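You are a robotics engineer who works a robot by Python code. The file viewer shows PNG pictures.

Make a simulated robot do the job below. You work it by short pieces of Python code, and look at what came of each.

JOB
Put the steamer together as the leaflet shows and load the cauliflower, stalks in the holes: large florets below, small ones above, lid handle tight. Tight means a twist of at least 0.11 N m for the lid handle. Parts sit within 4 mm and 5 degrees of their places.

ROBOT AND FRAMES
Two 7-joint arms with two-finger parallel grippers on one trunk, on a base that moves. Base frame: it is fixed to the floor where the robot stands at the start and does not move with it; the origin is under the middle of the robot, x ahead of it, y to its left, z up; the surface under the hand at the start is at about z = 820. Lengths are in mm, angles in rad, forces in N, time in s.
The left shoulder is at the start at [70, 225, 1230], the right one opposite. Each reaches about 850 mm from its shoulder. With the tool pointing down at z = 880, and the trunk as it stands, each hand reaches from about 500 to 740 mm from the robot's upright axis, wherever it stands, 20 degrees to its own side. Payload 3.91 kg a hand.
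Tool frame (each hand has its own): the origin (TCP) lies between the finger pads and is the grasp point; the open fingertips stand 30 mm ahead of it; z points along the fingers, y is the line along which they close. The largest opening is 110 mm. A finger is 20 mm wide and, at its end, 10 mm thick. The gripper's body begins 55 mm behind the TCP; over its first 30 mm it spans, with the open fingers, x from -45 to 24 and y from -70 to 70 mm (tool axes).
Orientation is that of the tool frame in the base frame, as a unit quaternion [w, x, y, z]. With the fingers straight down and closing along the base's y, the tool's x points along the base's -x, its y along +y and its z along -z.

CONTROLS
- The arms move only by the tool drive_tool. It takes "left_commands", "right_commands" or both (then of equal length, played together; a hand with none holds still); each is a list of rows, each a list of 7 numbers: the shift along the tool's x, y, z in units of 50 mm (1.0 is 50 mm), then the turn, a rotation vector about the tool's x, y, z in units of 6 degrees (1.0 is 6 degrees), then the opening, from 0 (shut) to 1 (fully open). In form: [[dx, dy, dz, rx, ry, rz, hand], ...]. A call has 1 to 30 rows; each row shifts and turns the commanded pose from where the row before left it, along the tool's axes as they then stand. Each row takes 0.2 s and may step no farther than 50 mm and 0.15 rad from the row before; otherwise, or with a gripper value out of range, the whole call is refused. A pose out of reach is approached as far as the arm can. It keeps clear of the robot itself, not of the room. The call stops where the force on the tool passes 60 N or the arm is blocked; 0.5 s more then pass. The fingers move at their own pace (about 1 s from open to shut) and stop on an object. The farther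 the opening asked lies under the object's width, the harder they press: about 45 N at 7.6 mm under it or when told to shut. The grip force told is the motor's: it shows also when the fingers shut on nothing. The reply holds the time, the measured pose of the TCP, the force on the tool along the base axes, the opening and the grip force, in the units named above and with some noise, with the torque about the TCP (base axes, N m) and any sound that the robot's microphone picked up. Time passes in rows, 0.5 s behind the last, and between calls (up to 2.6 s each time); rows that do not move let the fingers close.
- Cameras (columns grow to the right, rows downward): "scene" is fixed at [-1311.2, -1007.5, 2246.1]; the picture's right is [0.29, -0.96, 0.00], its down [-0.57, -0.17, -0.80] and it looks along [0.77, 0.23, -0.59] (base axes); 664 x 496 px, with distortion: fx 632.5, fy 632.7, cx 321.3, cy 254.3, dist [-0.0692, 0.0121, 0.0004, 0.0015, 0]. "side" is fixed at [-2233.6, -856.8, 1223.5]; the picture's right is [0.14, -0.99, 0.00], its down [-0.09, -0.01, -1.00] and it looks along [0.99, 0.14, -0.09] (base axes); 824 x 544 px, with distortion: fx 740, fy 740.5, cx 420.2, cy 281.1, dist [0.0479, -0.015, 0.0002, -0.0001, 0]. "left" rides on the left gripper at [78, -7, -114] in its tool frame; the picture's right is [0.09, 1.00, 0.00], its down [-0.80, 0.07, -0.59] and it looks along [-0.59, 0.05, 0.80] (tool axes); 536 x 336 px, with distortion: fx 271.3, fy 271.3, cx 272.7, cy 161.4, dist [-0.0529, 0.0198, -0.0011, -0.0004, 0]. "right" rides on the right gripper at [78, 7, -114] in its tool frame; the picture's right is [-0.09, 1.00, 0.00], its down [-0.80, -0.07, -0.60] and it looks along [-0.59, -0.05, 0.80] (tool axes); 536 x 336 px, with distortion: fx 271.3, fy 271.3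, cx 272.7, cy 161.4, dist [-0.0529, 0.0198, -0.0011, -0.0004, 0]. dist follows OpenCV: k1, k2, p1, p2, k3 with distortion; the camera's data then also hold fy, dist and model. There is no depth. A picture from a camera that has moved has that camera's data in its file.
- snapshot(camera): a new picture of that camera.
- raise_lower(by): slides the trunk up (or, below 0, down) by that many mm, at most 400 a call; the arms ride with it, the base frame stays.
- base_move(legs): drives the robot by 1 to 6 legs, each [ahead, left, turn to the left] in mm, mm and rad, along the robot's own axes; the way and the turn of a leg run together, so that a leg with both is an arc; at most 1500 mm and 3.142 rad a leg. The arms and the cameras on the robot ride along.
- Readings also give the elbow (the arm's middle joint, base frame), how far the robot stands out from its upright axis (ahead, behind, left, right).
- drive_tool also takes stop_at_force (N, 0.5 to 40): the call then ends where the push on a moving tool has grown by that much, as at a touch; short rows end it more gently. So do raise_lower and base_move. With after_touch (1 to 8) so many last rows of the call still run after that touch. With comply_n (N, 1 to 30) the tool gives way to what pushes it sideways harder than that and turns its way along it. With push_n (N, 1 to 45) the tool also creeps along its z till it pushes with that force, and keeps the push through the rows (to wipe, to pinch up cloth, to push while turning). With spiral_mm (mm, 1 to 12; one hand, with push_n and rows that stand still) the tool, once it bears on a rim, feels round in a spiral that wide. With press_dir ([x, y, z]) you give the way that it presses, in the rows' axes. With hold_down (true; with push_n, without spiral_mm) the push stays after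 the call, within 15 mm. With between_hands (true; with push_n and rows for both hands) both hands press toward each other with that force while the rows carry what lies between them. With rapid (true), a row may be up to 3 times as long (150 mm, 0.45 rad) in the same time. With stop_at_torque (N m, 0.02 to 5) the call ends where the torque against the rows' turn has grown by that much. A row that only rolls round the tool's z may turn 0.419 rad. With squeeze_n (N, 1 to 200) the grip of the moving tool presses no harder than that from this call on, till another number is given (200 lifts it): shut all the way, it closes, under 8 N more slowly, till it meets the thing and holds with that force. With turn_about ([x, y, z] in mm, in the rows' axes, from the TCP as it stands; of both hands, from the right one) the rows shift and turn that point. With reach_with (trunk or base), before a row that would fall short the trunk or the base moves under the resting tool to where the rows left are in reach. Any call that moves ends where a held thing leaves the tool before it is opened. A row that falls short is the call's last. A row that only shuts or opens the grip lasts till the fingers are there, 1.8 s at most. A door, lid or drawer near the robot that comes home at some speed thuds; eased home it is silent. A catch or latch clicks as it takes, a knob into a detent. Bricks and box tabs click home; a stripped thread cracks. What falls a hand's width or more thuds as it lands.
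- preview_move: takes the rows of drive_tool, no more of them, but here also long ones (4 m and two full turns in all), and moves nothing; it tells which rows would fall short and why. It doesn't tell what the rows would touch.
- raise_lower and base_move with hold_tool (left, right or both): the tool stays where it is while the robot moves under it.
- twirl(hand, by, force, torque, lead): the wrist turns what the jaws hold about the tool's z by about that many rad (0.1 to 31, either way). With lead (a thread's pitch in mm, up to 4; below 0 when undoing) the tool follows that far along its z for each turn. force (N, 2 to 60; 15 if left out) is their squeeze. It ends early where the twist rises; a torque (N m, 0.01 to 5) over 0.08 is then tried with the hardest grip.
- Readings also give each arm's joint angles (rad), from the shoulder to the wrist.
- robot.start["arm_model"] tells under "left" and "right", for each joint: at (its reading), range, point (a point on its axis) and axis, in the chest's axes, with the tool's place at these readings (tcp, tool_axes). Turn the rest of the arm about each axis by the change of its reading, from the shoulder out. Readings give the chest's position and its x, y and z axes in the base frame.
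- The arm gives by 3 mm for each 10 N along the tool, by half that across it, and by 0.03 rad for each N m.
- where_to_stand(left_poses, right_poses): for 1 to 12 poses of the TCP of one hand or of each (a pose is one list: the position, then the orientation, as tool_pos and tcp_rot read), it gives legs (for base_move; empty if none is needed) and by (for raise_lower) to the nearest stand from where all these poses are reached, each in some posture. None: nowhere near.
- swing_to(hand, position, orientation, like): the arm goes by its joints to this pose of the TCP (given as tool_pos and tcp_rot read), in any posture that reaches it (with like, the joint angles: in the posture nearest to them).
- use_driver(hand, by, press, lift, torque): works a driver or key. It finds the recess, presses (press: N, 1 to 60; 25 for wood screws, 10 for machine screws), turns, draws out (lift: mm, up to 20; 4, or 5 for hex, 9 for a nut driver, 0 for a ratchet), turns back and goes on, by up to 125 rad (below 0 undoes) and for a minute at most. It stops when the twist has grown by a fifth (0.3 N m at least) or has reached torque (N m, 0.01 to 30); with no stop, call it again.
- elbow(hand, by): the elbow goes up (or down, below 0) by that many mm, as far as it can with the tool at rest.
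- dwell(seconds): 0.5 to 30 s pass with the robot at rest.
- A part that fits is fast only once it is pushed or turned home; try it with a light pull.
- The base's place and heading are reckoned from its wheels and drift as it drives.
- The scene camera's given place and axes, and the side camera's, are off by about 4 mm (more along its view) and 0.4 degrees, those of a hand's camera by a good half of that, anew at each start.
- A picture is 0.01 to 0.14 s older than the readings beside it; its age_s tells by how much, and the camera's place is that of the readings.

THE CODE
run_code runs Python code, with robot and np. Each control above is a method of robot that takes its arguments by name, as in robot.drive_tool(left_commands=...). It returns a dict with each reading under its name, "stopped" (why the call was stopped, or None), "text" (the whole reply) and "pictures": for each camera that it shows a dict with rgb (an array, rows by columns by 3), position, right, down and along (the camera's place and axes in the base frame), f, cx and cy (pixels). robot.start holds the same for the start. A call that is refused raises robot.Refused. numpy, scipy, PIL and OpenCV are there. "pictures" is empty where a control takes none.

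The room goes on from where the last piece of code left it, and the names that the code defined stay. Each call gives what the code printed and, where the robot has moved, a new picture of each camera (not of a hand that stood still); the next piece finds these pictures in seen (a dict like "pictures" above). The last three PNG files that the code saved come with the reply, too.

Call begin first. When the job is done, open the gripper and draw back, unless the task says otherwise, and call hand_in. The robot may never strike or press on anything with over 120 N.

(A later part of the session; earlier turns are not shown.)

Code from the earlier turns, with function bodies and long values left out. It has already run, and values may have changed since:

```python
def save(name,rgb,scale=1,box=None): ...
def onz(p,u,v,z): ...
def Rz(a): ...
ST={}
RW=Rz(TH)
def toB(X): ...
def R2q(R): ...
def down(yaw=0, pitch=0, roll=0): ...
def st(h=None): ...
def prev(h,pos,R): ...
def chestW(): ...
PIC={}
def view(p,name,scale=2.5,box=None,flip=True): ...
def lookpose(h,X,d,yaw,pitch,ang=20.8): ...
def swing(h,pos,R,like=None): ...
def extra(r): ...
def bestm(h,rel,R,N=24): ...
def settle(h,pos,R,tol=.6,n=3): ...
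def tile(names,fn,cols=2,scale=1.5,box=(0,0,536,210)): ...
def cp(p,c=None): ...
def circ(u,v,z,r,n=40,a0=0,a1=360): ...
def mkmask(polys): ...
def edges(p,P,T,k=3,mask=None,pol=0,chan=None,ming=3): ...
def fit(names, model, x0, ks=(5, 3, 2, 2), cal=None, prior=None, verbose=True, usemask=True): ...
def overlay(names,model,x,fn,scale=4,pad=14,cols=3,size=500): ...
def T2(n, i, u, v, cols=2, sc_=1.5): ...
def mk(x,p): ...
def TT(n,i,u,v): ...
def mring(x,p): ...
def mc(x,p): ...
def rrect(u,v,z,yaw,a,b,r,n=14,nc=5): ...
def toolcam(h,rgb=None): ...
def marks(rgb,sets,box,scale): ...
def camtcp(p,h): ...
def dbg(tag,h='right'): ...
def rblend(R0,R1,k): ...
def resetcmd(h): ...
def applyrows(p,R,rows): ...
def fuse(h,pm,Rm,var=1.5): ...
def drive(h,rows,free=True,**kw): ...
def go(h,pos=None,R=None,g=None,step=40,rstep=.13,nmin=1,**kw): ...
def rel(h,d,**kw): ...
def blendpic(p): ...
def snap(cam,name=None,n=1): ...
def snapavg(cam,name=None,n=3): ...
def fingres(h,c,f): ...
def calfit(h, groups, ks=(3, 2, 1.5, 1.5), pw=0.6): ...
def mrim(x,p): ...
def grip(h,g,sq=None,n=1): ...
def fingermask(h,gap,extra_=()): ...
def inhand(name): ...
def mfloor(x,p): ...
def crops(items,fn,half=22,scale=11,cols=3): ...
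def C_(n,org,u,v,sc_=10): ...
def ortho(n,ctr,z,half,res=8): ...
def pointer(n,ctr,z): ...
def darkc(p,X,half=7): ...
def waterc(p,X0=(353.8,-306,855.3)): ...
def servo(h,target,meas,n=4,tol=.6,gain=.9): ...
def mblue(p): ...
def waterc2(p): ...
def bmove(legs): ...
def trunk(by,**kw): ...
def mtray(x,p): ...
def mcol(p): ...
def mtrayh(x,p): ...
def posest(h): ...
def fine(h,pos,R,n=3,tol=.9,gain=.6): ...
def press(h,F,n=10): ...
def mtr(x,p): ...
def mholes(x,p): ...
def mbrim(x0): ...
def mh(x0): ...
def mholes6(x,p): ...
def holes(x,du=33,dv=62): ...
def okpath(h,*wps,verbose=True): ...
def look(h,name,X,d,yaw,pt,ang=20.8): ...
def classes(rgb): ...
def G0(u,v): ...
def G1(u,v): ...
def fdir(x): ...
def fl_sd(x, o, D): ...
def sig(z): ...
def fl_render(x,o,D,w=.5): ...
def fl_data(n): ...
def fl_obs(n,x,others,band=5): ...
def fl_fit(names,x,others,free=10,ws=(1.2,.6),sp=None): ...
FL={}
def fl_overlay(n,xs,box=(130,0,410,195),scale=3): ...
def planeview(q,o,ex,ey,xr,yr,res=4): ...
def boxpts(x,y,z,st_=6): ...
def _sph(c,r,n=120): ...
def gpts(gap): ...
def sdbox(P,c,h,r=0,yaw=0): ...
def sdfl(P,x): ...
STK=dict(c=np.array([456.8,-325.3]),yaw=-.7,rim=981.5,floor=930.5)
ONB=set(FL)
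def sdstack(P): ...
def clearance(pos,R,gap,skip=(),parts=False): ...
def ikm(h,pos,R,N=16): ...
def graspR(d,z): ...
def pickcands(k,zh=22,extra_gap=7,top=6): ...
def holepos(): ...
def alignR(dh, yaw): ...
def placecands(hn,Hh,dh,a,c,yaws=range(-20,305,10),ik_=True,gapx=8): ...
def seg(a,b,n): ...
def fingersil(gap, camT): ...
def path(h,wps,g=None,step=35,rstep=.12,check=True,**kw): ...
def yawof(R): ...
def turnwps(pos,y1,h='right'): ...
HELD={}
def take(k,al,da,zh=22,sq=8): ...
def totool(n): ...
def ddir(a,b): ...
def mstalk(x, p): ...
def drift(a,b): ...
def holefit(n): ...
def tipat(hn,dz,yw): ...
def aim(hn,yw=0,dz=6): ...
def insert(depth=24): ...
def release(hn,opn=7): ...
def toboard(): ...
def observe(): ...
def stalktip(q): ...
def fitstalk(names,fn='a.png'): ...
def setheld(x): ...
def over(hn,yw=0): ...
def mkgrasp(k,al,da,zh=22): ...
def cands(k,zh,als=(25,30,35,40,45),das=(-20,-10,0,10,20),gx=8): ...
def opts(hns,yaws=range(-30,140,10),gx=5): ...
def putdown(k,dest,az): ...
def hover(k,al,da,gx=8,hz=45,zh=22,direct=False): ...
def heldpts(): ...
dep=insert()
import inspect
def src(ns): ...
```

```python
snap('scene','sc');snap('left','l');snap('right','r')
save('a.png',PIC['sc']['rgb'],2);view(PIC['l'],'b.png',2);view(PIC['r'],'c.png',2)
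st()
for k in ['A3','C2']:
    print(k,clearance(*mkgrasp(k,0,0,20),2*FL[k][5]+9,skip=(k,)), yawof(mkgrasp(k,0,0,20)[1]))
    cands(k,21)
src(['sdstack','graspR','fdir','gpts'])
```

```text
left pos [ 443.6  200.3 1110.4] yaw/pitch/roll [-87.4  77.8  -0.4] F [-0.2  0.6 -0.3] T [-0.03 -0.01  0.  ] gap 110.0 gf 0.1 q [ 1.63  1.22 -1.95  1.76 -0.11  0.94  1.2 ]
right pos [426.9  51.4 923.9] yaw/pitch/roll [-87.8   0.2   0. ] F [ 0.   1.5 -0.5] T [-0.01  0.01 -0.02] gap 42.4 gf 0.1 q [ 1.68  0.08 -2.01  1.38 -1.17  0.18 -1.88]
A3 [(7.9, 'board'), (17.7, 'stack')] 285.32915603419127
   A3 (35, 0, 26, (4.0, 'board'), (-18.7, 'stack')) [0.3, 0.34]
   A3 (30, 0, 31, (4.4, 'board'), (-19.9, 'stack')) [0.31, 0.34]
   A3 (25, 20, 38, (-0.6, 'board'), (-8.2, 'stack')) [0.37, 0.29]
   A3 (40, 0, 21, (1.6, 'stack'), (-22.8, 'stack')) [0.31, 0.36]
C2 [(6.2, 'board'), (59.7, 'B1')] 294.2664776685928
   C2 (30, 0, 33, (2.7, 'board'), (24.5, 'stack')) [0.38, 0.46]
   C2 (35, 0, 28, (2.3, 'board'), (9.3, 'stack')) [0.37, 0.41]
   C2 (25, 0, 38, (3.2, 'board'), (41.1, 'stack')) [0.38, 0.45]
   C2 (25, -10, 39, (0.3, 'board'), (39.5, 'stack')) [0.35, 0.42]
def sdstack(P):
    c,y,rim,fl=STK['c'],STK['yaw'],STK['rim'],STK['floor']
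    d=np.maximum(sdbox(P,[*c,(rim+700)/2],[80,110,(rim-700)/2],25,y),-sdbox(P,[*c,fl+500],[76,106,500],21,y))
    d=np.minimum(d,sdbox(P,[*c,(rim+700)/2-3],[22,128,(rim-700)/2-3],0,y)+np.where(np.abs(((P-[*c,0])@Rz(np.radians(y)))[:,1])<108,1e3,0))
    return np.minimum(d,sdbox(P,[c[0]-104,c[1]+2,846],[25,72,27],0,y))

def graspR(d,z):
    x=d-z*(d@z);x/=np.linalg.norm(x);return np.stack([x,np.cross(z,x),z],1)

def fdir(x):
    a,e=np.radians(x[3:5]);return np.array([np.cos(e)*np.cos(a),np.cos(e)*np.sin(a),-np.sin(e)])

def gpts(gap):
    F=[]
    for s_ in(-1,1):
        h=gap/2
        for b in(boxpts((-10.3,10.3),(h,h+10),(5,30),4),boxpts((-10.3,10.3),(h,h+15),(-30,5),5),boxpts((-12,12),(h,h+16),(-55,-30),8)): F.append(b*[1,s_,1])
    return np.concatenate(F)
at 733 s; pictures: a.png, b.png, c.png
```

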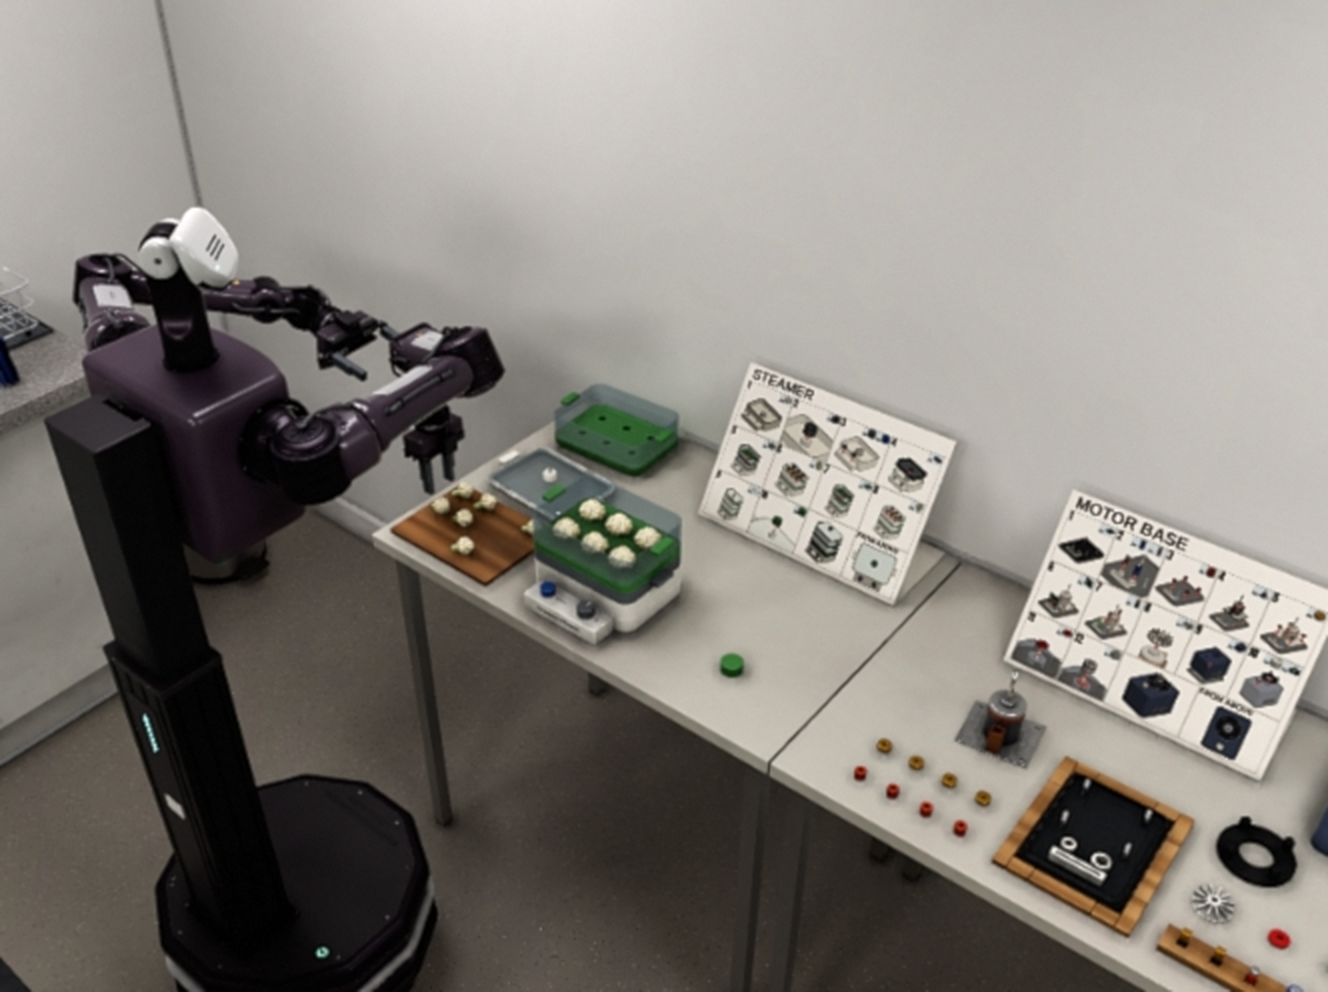

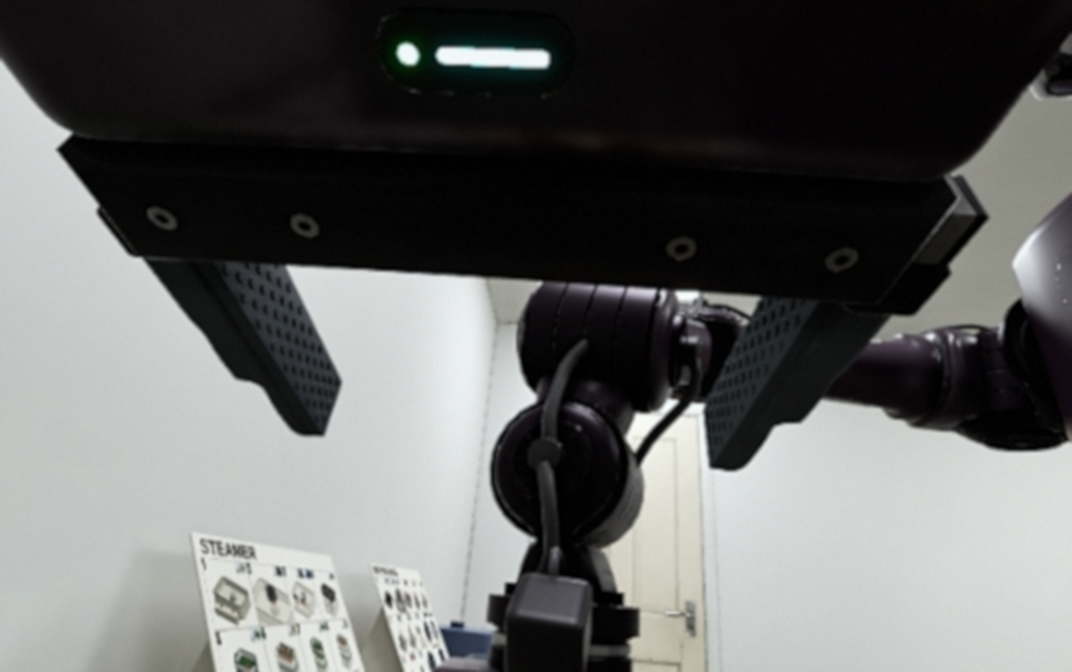

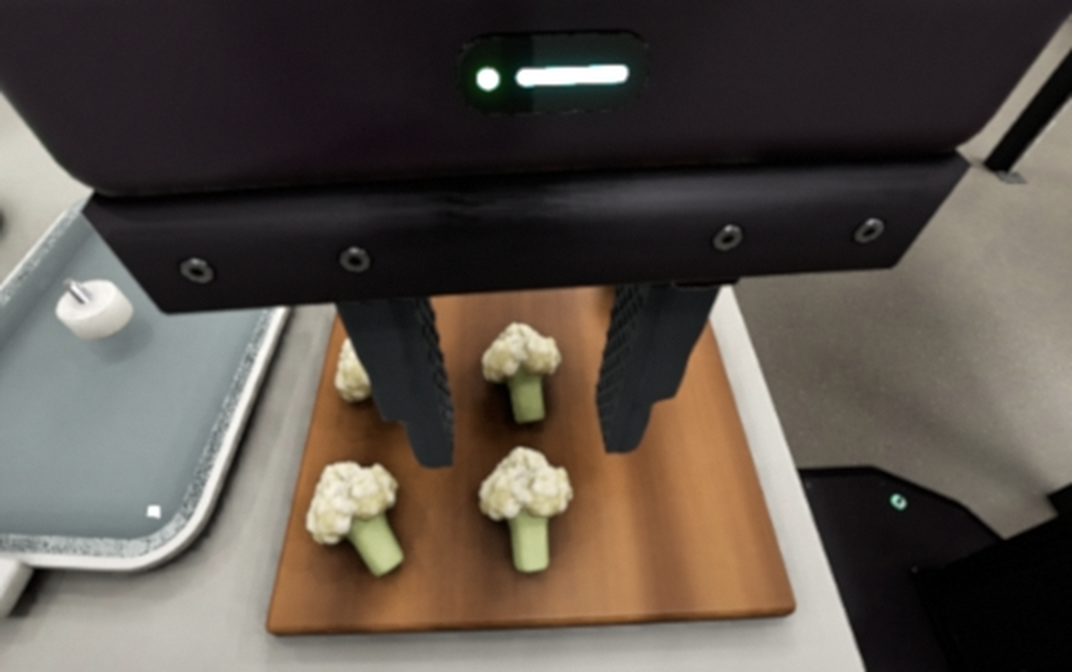

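```python
rel('right',(0,0,30))
n=hover('A3',0,0,zh=20,gx=9,direct=True)
```

```text
clear [(7.9, 'board'), (17.7, 'stack')] beta 60.5
A3 [ 485.7 -130.7  849.2  105.9   29.5   16.4   12.1   28.     5.9    0.1] change [ 0.2  0.6 -0.7  0.5  0.1]
right pos [ 486.4 -132.3  914.2] yaw/pitch/roll [-74.4  -0.2  -0.2] F [-0.7 -0.1  0.5] T [ 0.02 -0.04  0.  ] gap 41.5 gf 0.0 q [ 1.74  0.44 -2.18  1.38 -1.07  0.25 -2.47]
at 736 s; pictures: scene, right, side, c.png
```

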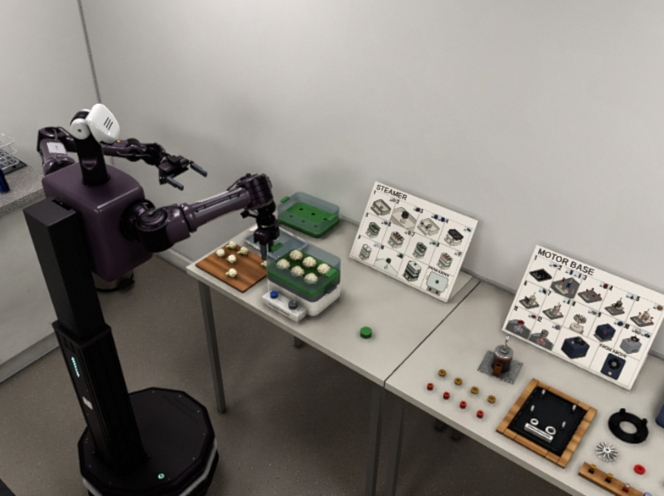

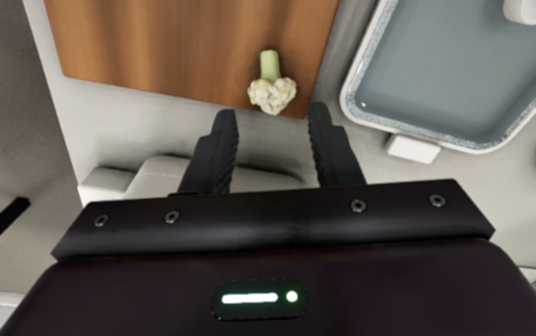

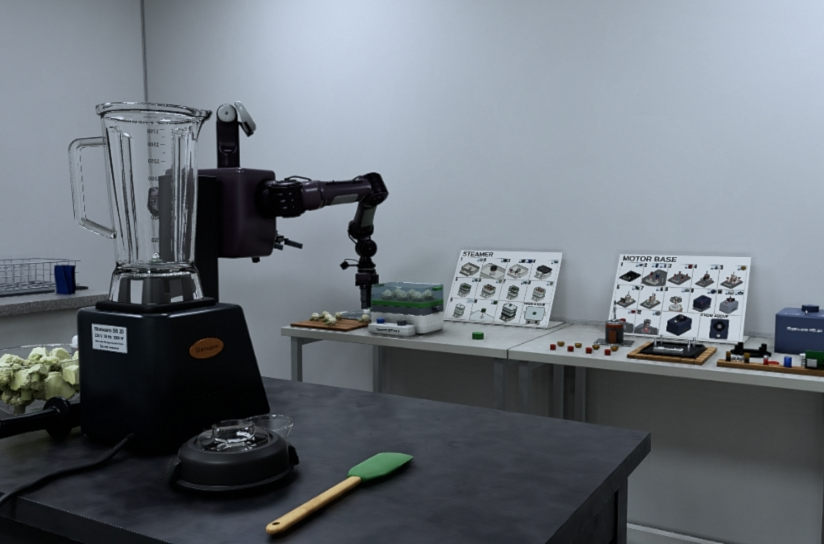

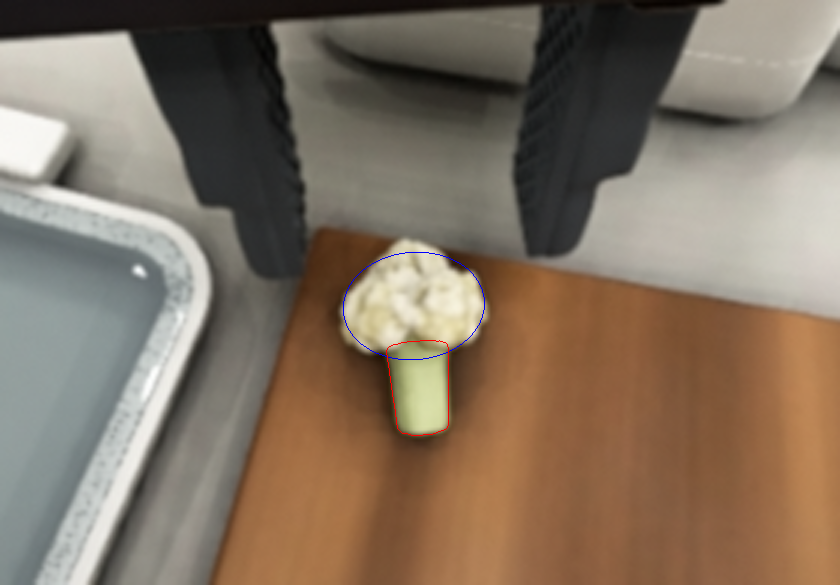

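```python
take('A3',0,0,zh=20,sq=14)
# check future tilted grasp options at candidate destinations
old=FL['A3'].copy()
for dest,az in(((366,55),92),((366,55),70),((366,55),50)):
    FL['A3']=np.array([*dest,old[2],az,*old[4:]]);print(dest,az);cands('A3',21,als=(35,40,45),das=(0,))
FL['A3']=old
```

```text
err [-0.1 -1.   0.3]
right pos [ 483.9 -129.5  870.7] yaw/pitch/roll [-74.1   0.3   0. ] F [-0.2 -0.1  0.1] T [ 0.02 -0.04 -0.01] gap 41.5 gf 0.0 q [ 1.65  0.4  -2.2   1.31 -1.    0.21 -2.48]
right pos [ 485.2 -131.4  869.8] yaw/pitch/roll [-74.1  -0.2  -0. ] F [-0.7  0.9  0.2] T [-0.02  0.    0.03] gap 30.2 gf 12.3 q [ 1.64  0.4  -2.2   1.31 -1.    0.22 -2.49]
in hand (expected) [-1.2  0.  20.7] [0.873 0.001 0.488]
right pos [ 484.  -131.7  958.3] yaw/pitch/roll [-74.1  -0.1   0.1] F [ 0.2 -1.3 -0.2] T [-0.02  0.01 -0.04] gap 30.2 gf 11.9 q [ 1.83  0.46 -2.17  1.44 -1.12  0.29 -2.46]
(366, 55) 92
   A3 (45, 0, 15, (2.8, 'board'), (19.2, 'B1')) [0.66, 0.63]
   A3 (40, 0, 20, (3.0, 'board'), (24.7, 'B1')) [0.73, 0.63]
   A3 (35, 0, 25, (3.3, 'board'), (30.2, 'B1')) [0.61, 0.64]
(366, 55) 70
   A3 (45, 0, 15, (2.8, 'board'), (26.6, 'C2')) [0.63, 0.45]
   A3 (40, 0, 20, (3.0, 'board'), (32.0, 'C2')) [0.57, 0.46]
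   A3 (35, 0, 25, (3.3, 'board'), (38.2, 'C2')) [0.62, 0.48]
(366, 55) 50
   A3 (45, 0, 15, (2.8, 'board'), (29.0, 'C2')) [0.54, 0.34]
   A3 (40, 0, 20, (3.0, 'board'), (35.2, 'C2')) [0.55, 0.36]
   A3 (35, 0, 25, (3.3, 'board'), (41.6, 'C2')) [0.58, 0.39]
at 744 s; pictures: scene, right, side, a.png
```

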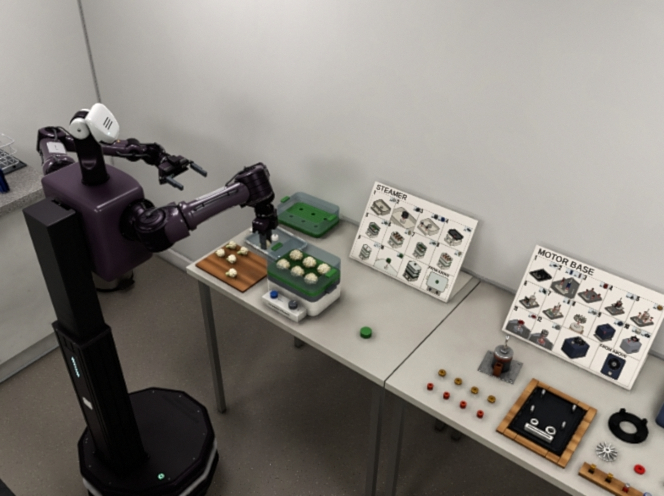

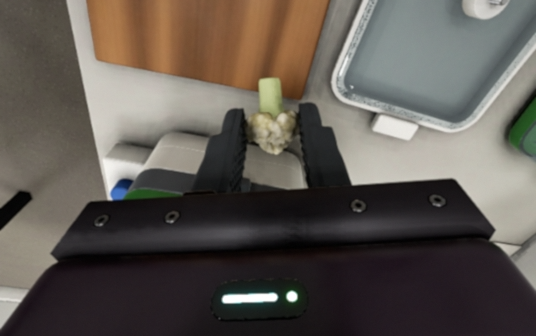

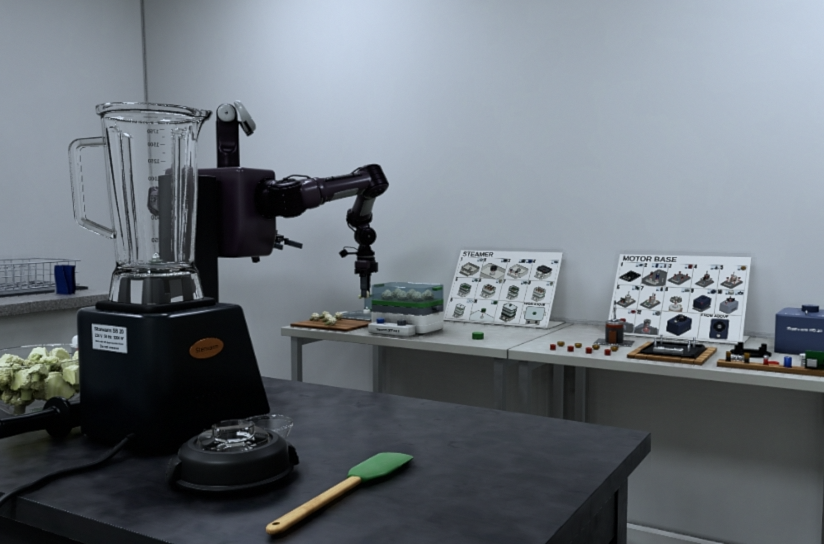

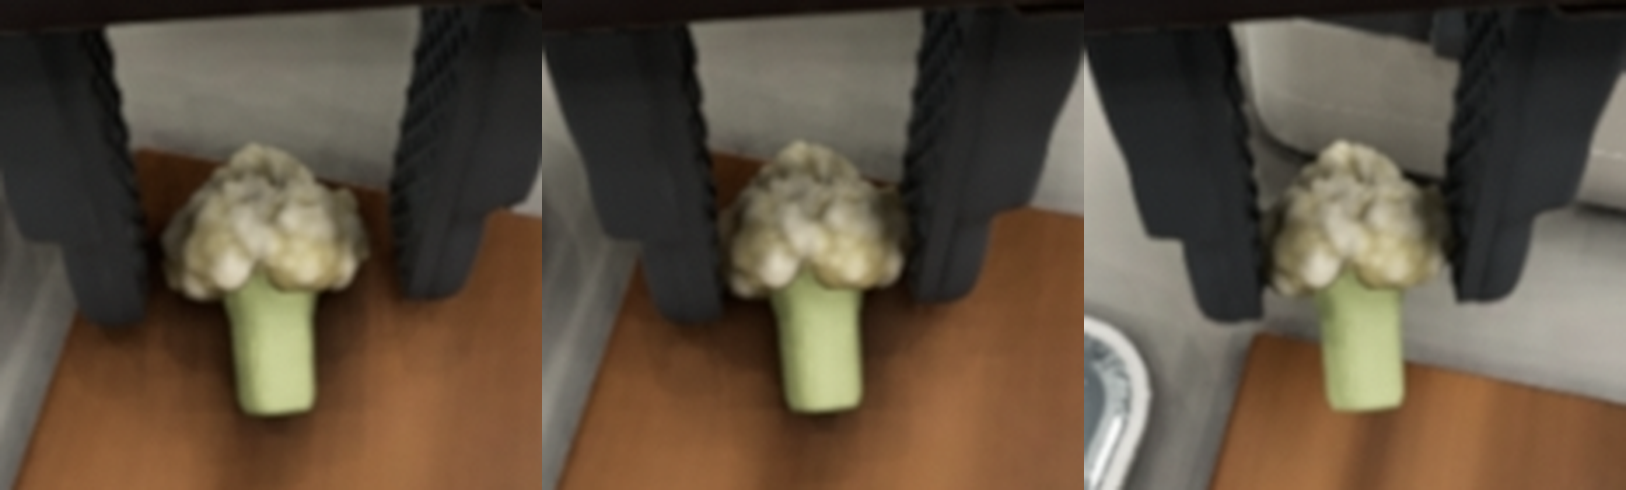

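```python
putdown('A3',(366,55),88)
rel('right',(0,0,30))
n=hover('C2',0,0,zh=20,gx=9,direct=True)
```

```text
clear [(7.9, 'board'), (57.5, 'B3')]
drift (array([ 0.1, -0.2]), 0.96)
  >> stopped in row 17 (right hand): the force on the tool changed by as much as was asked; the commanded pose now lies on the row's line, as far along as the tool got
head at [366.1  56.4 849.5] was z 849.2
clear [(6.2, 'board'), (59.7, 'B1')] beta 63.4
C2 [368.7 -67.7 847.8 114.1  26.8  16.1  13.4  28.    5.9   0.1] change [ 0.3  0.1 -0.3 -0.1  0.2]
right pos [371.5 -68.1 912.3] yaw/pitch/roll [-65.5  -0.1   0.2] F [ 0.5 -0.5  0.7] T [0.03 0.03 0.01] gap 42.5 gf 0.0 q [ 1.76  0.47 -2.13  1.83 -1.07  0.04 -2.26]
at 758 s; pictures: scene, right, side, b.png, c.png
```

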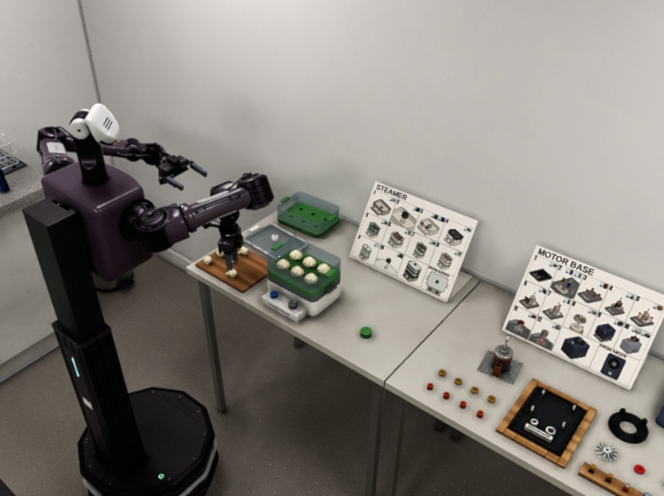

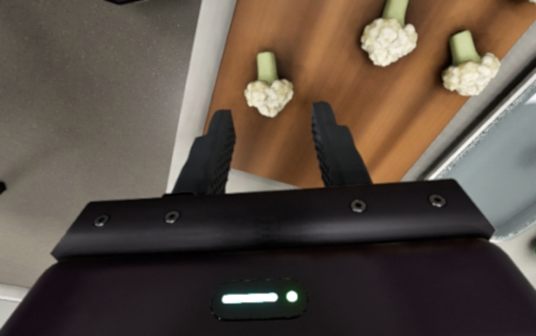

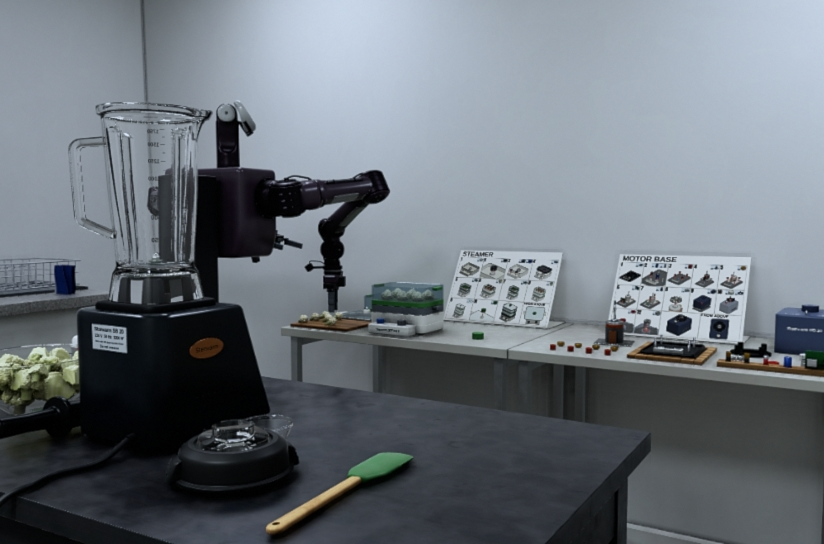

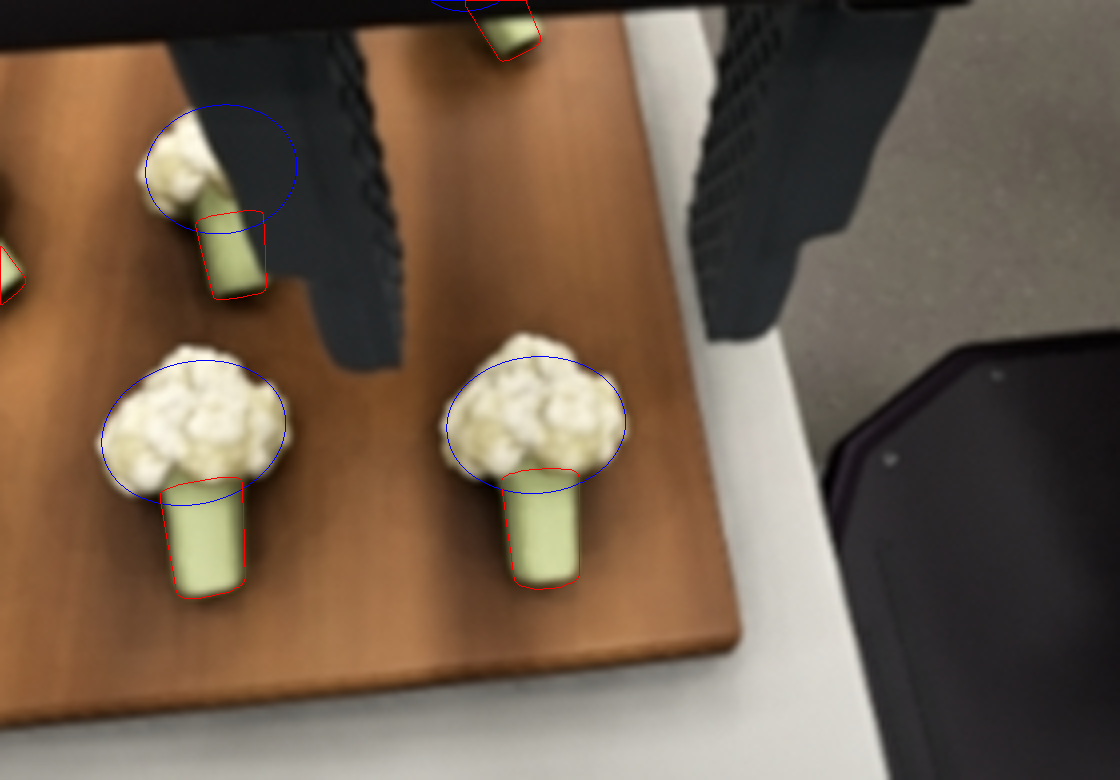

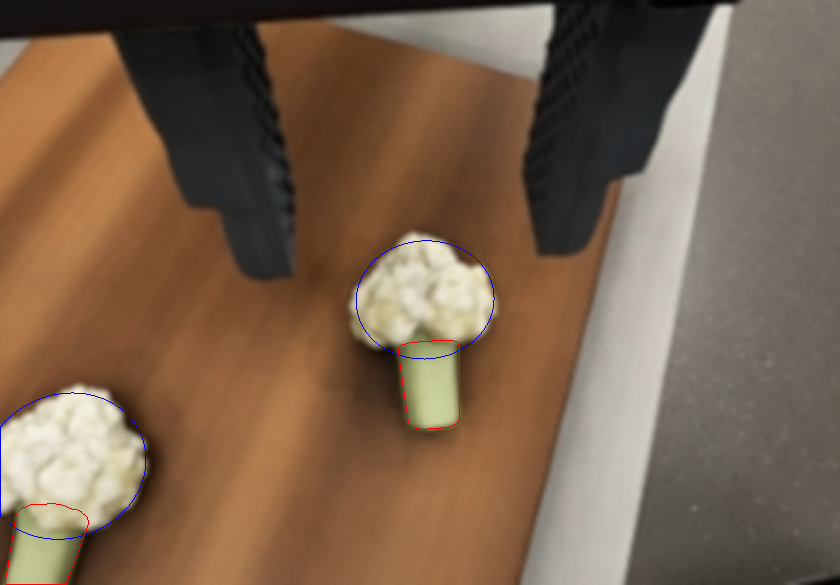

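```python
take('C2',0,0,zh=20,sq=14)
sv=dict(STK);STK['rim']=1046.5;STK['floor']=995.5
old=FL['C2'].copy();onb=set(ONB)
ONB.clear()
for dest,az in(((366,-5),92),((366,-5),75),((366,-5),60)):
    FL['C2']=np.array([*dest,old[2],az,*old[4:]]);print(dest,az);cands('C2',21,als=(35,40,45),das=(0,))
FL['C2']=old
for k in['A0','A1','B1','B3']: cands(k,21,als=(30,35,40,45),das=(-10,0,10))
ONB.update(onb);STK.update(sv)
```

```text
err [-0.5  0.4  1.1]
right pos [368.9 -67.5 868.6] yaw/pitch/roll [-66.1  -0.1  -0.1] F [ 1.1  0.5 -0.2] T [-0.    0.03 -0.02] gap 42.5 gf 0.1 q [ 1.66  0.44 -2.17  1.76 -1.   -0.02 -2.29]
right pos [368.5 -67.6 868.6] yaw/pitch/roll [-66.   -0.1   0.1] F [-1.  -0.9  2.1] T [0.02 0.04 0.  ] gap 30.5 gf 11.5 q [ 1.66  0.44 -2.17  1.76 -1.   -0.02 -2.29]
in hand (expected) [ 0.9 -0.  20.8] [ 0.892 -0.004  0.452]
right pos [369.1 -67.2 957.5] yaw/pitch/roll [-66.1  -0.2   0.2] F [ 0.3 -0.5  0.6] T [-0.01 -0.   -0.01] gap 30.5 gf 11.7 q [ 1.86  0.5  -2.09  1.9  -1.13  0.12 -2.22]
(366, -5) 92
   C2 (45, 0, 18, (1.5, 'board'), (20.5, 'stack')) [0.63, 0.61]
   C2 (40, 0, 23, (1.7, 'board'), (33.4, 'stack')) [0.63, 0.6]
   C2 (35, 0, 28, (2.0, 'board'), (47.2, 'stack')) [0.71, 0.55]
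(366, -5) 75
   C2 (45, 0, 18, (1.5, 'board'), (37.1, 'board')) [0.62, 0.45]
   C2 (40, 0, 23, (1.7, 'board'), (44.6, 'board')) [0.64, 0.46]
   C2 (35, 0, 28, (2.0, 'board'), (52.0, 'board')) [0.64, 0.47]
(366, -5) 60
   C2 (45, 0, 18, (1.5, 'board'), (37.1, 'board')) [0.55, 0.34]
   C2 (40, 0, 23, (1.7, 'board'), (44.6, 'board')) [0.55, 0.35]
   C2 (35, 0, 28, (2.0, 'board'), (52.0, 'board')) [0.55, 0.37]
   A0 (45, 0, 15, (3.3, 'board'), (12.9, 'lid')) [0.27, 0.38]
   A0 (40, 0, 20, (3.5, 'board'), (20.4, 'lid')) [0.27, 0.36]
   A0 (35, 0, 25, (3.8, 'board'), (27.8, 'lid')) [0.29, 0.38]
   A0 (30, 0, 30, (4.2, 'board'), (34.9, 'lid')) [0.29, 0.33]
   A1 (45, 0, 17, (2.2, 'board'), (11.8, 'lid')) [0.03, 0.14]
   A1 (40, 0, 22, (2.4, 'board'), (19.3, 'lid')) [0.07, 0.14]
   A1 (35, 0, 27, (2.7, 'board'), (26.7, 'lid')) [0.1, 0.1]
   A1 (30, 0, 32, (3.1, 'board'), (33.7, 'lid')) [0.14, 0.18]
   B1 (35, 0, 29, (2.5, 'board'), (23.1, 'stack')) [0.63, 0.64]
   B1 (30, 0, 34, (2.9, 'board'), (38.1, 'stack')) [0.66, 0.59]
   B1 (40, 0, 24, (2.2, 'board'), (7.9, 'stack')) [0.59, 0.7]
   B1 (30, -10, 35, (-0.9, 'board'), (39.7, 'stack')) [0.54, 0.64]
   B3 (45, 0, 15, (2.7, 'board'), (38.3, 'board')) [0.7, 0.73]
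   B3 (40, 0, 20, (2.9, 'board'), (45.8, 'board')) [0.67, 0.74]
   B3 (35, 0, 25, (3.2, 'board'), (53.2, 'board')) [0.69, 0.7]
   B3 (30, 0, 30, (3.6, 'board'), (60.3, 'board')) [0.66, 0.66]
at 765 s; pictures: scene, right, side, a.png
```

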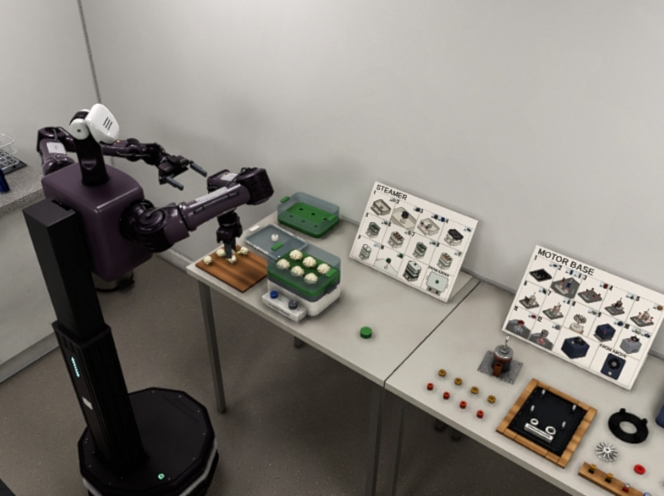

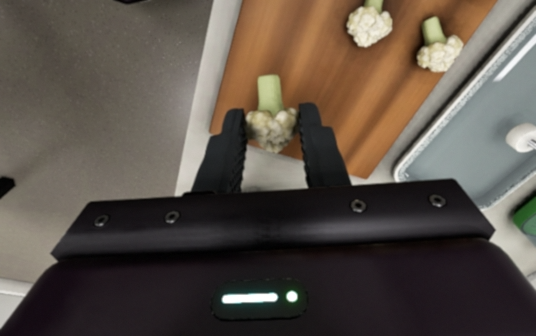

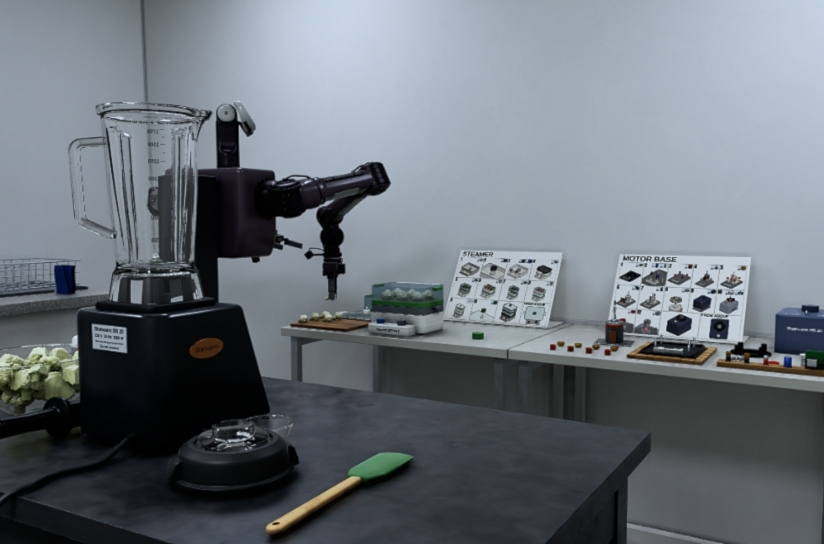

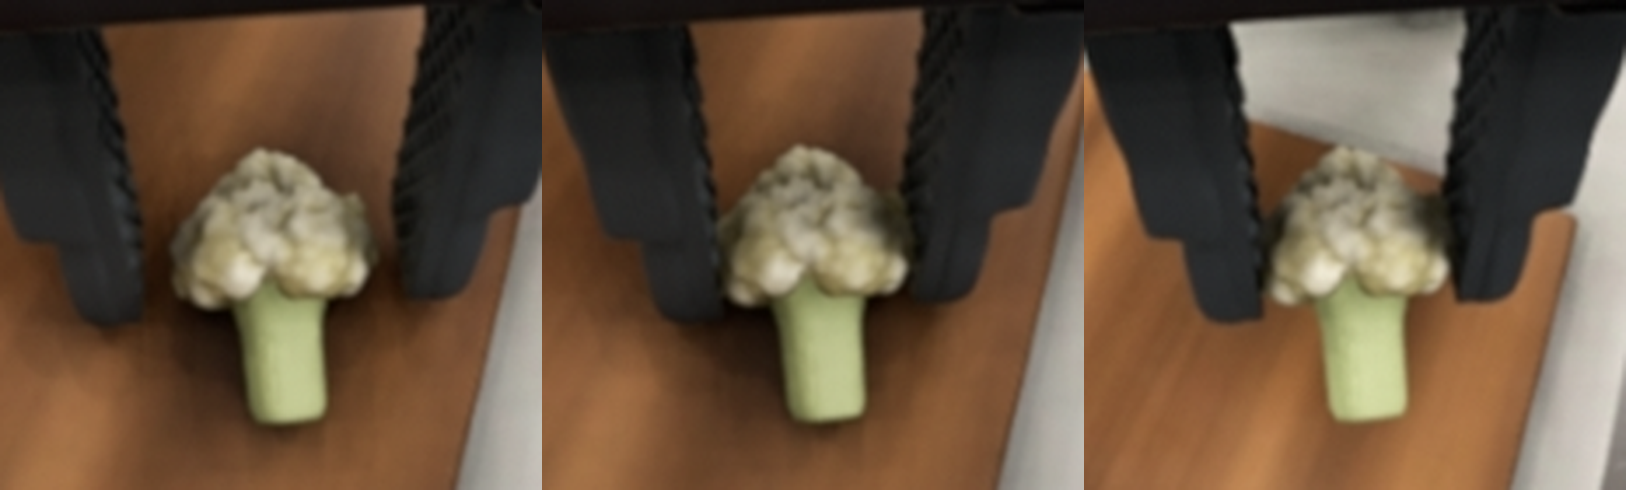

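```python
putdown('C2',(366,-5),85)
path('right',turnwps((470,-60,1050),90),g=.3)
st('right')
print(ST['robot x, y, heading'], chestW()[0].round(1))
print({k:v for k,v in ST.items() if 'stand' in k or 'reach' in k or 'out' in k})
```

```text
clear [(6.7, 'board'), (57.7, 'B1')]
drift (array([ 0.4, -0.2]), 0.94)
  >> stopped in row 17 (right hand): the force on the tool changed by as much as was asked; the commanded pose now lies on the row's line, as far along as the tool got
head at [366.   -5.  848.3] was z 847.8
right pos [ 468.5  -59.1 1049.9] yaw/pitch/roll [90.   0.  -0.2] F [0.2 0.2 0.3] T [-0.02  0.01  0.01] gap 33.2 gf 0.1 q [ 1.99  0.34 -2.05  1.5  -1.26  0.41  1.11]
[-41.4, 68.6, -0.408] [ -59.9   48.8 1272.9]
{'stands out': [592.0, 265.0, 573.0, 385.0], 'left hand out of reach, approached as far as the arm can': 'row 4 (row 4: joint 3, 7 at its end (1 is at the shoulder); short by 11.0 mm and 0.0 rad)', "left joints allow a turn about the tool's z of": [4.363, -1.92], "right joints allow a turn about the tool's z of": [1.92, -4.363], 'right hand out of reach, approached as far as the arm can': "row 3 (row 3: the arm would meet the robot's body; short by 12.0 mm and 0.07 rad)"}
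at 781 s; pictures: scene, right, side, b.png
```

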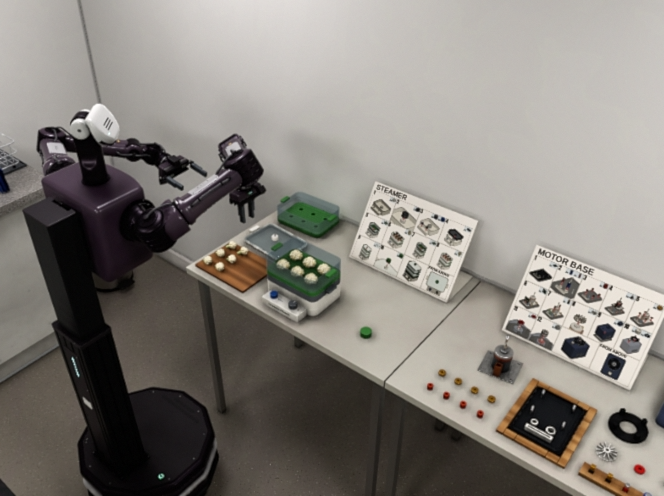

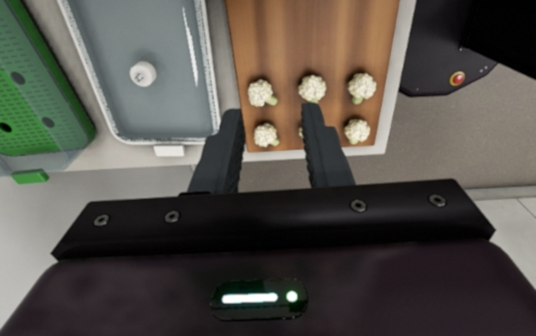

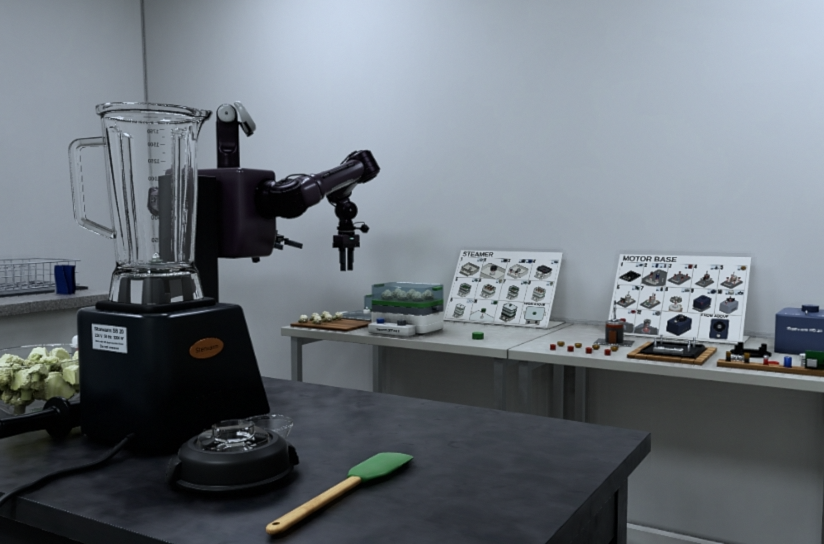

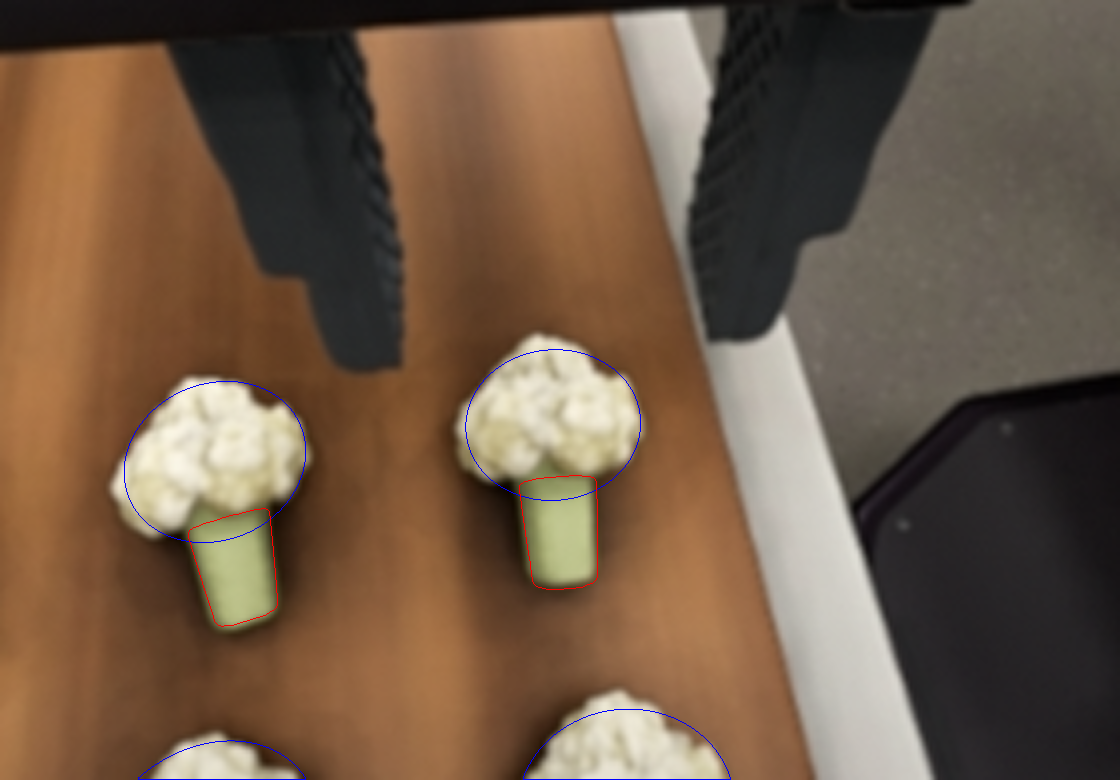

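```python
p=PIC['sc']
print('counter',onz(p,44,182,900).round(0),onz(p,0,205,900).round(0),'bin',onz(p,115,292,0).round(0),'leg foot',onz(p,222,412,0).round(0),'leg2',onz(p,298,347,0).round(0))
P=[(743,-46,886),(743,-46,1100),(377,-327,1100),(377,-327,1037)]
r=robot.where_to_stand(right_poses=[[*map(float,toB(x)),*R2q(RW@down(90))] for x in P]);print(r.get('text'))
cz=chestW()[0][2]
res=[]
for u0,v0 in[(-24,48),(-10,0),(10,-40),(30,-80),(55,-130),(80,-165)]:
    for h in(10,20,30,40):
        Rh=Rz(np.radians(h));m=[bestm('right',Rh.T@(np.array(x)-[u0,v0,cz]),Rh.T@down(90)) for x in P]
        print(u0,v0,h,'leg',round(np.hypot(330-u0,85-v0)),np.round(m,2))
```

```text
counter [242. 975. 900.] [ 23. 951. 900.] bin [ 535. 1152.    0.] leg foot [327.  78.   0.] leg2 [855.  81.   0.]
legs: [[225.0, 300.0, 0.0], [0.0, 0.0, 0.262]]
by: 0.0
-24 48 10 leg 356 [0. 0. 0. 0.]
-24 48 20 leg 356 [0. 0. 0. 0.]
-24 48 30 leg 356 [0.02 0.   0.   0.18]
-24 48 40 leg 356 [0.36 0.02 0.   0.  ]
-10 0 10 leg 350 [0. 0. 0. 0.]
-10 0 20 leg 350 [0. 0. 0. 0.]
-10 0 30 leg 350 [0.1  0.   0.   0.15]
-10 0 40 leg 350 [0.36 0.04 0.   0.  ]
10 -40 10 leg 344 [0. 0. 0. 0.]
10 -40 20 leg 344 [0. 0. 0. 0.]
10 -40 30 leg 344 [0.3  0.05 0.   0.02]
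10 -40 40 leg 344 [0.37 0.07 0.   0.  ]
30 -80 10 leg 342 [0. 0. 0. 0.]
30 -80 20 leg 342 [0. 0. 0. 0.]
30 -80 30 leg 342 [0.34 0.1  0.   0.  ]
30 -80 40 leg 342 [0.38 0.1  0.   0.  ]
55 -130 10 leg 349 [0. 0. 0. 0.]
55 -130 20 leg 349 [0. 0. 0. 0.]
55 -130 30 leg 349 [0.33 0.15 0.   0.  ]
55 -130 40 leg 349 [0.38 0.12 0.   0.  ]
80 -165 10 leg 354 [0. 0. 0. 0.]
80 -165 20 leg 354 [0. 0. 0. 0.]
80 -165 30 leg 354 [0.35 0.16 0.   0.  ]
80 -165 40 leg 354 [0.39 0.14 0.   0.  ]
at 781 s; pictures: scene, side
```

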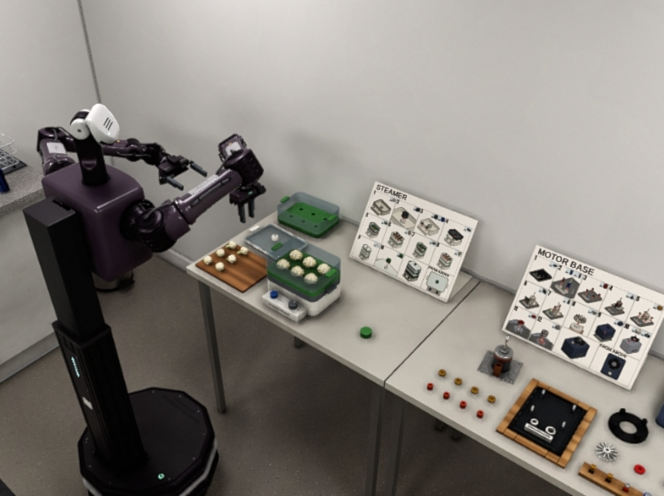

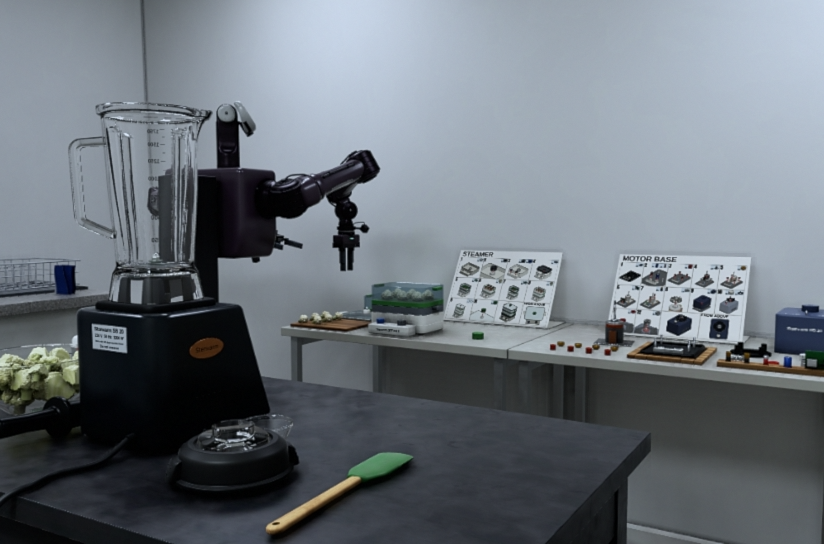

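```python
for dz in(0,50,100,150,200):
    m=[bestm('right',np.array(x)-[-60,49,cz+dz],down(90)) for x in[(377,-327,1037),(377,-327,1100),(420,-200,1100),(500,-100,1100)]]
    print('here',dz,np.round(m,2))
for dz in(-100,-50,0,50):
  for u0,v0,h in[(-24,48,42),(-10,0,40),(-10,0,45),(10,-40,38),(10,-40,45)]:
    Rh=Rz(np.radians(h));m=[bestm('right',Rh.T@(np.array(x)-[u0,v0,cz+dz]),Rh.T@down(90)) for x in [(743,-46,886),(743,-46,960),(650,-46,960)]]
    print(dz,u0,v0,h,np.round(m,2))
print(robot.start['text'][:1500])
```

```text
here 0 [0.12 0.05 0.16 0.27]
here 50 [0.19 0.11 0.25 0.3 ]
here 100 [0.29 0.18 0.3  0.35]
here 150 [0.38 0.25 0.33 0.36]
here 200 [0.42 0.35 0.37 0.4 ]
-100 -24 48 42 [0.19 0.08 0.  ]
-100 -10 0 40 [0.22 0.11 0.09]
-100 -10 0 45 [0.19 0.08 0.  ]
-100 10 -40 38 [0.25 0.15 0.14]
-100 10 -40 45 [0.22 0.09 0.05]
-50 -24 48 42 [0.3  0.14 0.06]
-50 -10 0 40 [0.3  0.19 0.16]
-50 -10 0 45 [0.3  0.15 0.1 ]
-50 10 -40 38 [0.3  0.21 0.21]
-50 10 -40 45 [0.3  0.18 0.13]
0 -24 48 42 [0.37 0.25 0.21]
0 -10 0 40 [0.37 0.26 0.25]
0 -10 0 45 [0.37 0.25 0.19]
0 10 -40 38 [0.37 0.28 0.26]
0 10 -40 45 [0.36 0.26 0.22]
50 -24 48 42 [0.41 0.33 0.32]
50 -10 0 40 [0.42 0.34 0.31]
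50 -10 0 45 [0.45 0.33 0.32]
50 10 -40 38 [0.43 0.34 0.33]
50 10 -40 45 [0.43 0.27 0.33]
clock: 0.0
left_tool_pos: [439.9, -59.9, 1182.2]
left_tcp_rot: [-0.001, 0.0, 1.0, 0.001]
left_wrist_force: [0.3, -0.3, 0.5]
left_torque: [0.01, 0.0, 0.02]
left_finger_gap: 110.0
left_grasp_force: 0.0
left_joint angles: [2.646, -0.08, -2.201, 1.566, -0.799, 1.072, -2.981]
left_elbow: [220.8, 185.6, 1486.3]
right_tool_pos: [347.5, -377.3, 1142.3]
right_tcp_rot: [0.0, 0.0, 1.0, 0.001]
right_wrist_force: [-0.5, 0.4, 0.5]
right_torque: [0.04, 0.0, 0.04]
right_finger_gap: 109.9
right_grasp_force: 0.1
right_joint angles: [0.141, 2.176, 0.152, 2.14, -1.464, 0.661, 2.18]
right_elbow: [66.7, -468.9, 1404.5]
trunk travel left (down, up): [-725.0, 215.0]
robot x, y, heading: [2.9, -0.2, -0.0]
stands out: [485.0, 265.0, 284.0, 554.0]
chest position: [4.3, -2.5, 1231.0]
chest axes: [[1.0, 0.0, -0.003], [0.0, 1.0, 0.002], [0.003, -0.002, 1.0]]
at 781 s; pictures: none, as the robot has not moved
```

```python
HOME=(chestW()[0].copy(),list(ST['robot x, y, heading']))
trunk(50)
bmove([[42,-43,0],[0,0,0.715]])
st()
```

```text
[ -59.4   49.2 1322. ]
 [ -19.6    8.8 1322. ] [-21.0, 14.7, 0.342]
left pos [ 246.   462.7 1161.2] yaw/pitch/roll [-44.5  77.9  -0.3] F [ 0.2 -0.   0.7] T [-0.02  0.   -0.01] gap 110.0 gf 0.0 q [ 1.63  1.23 -1.94  1.76 -0.11  0.94  1.2 ]
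right pos [ 441.1  290.4 1099.4] yaw/pitch/roll [132.9  -0.1  -0.1] F [ 1.  -0.1 -0.1] T [-0.01 -0.03  0.03] gap 33.2 gf 0.0 q [ 1.99  0.34 -2.06  1.5  -1.26  0.41  1.11]
at 785 s; pictures: scene, right, left, side
```

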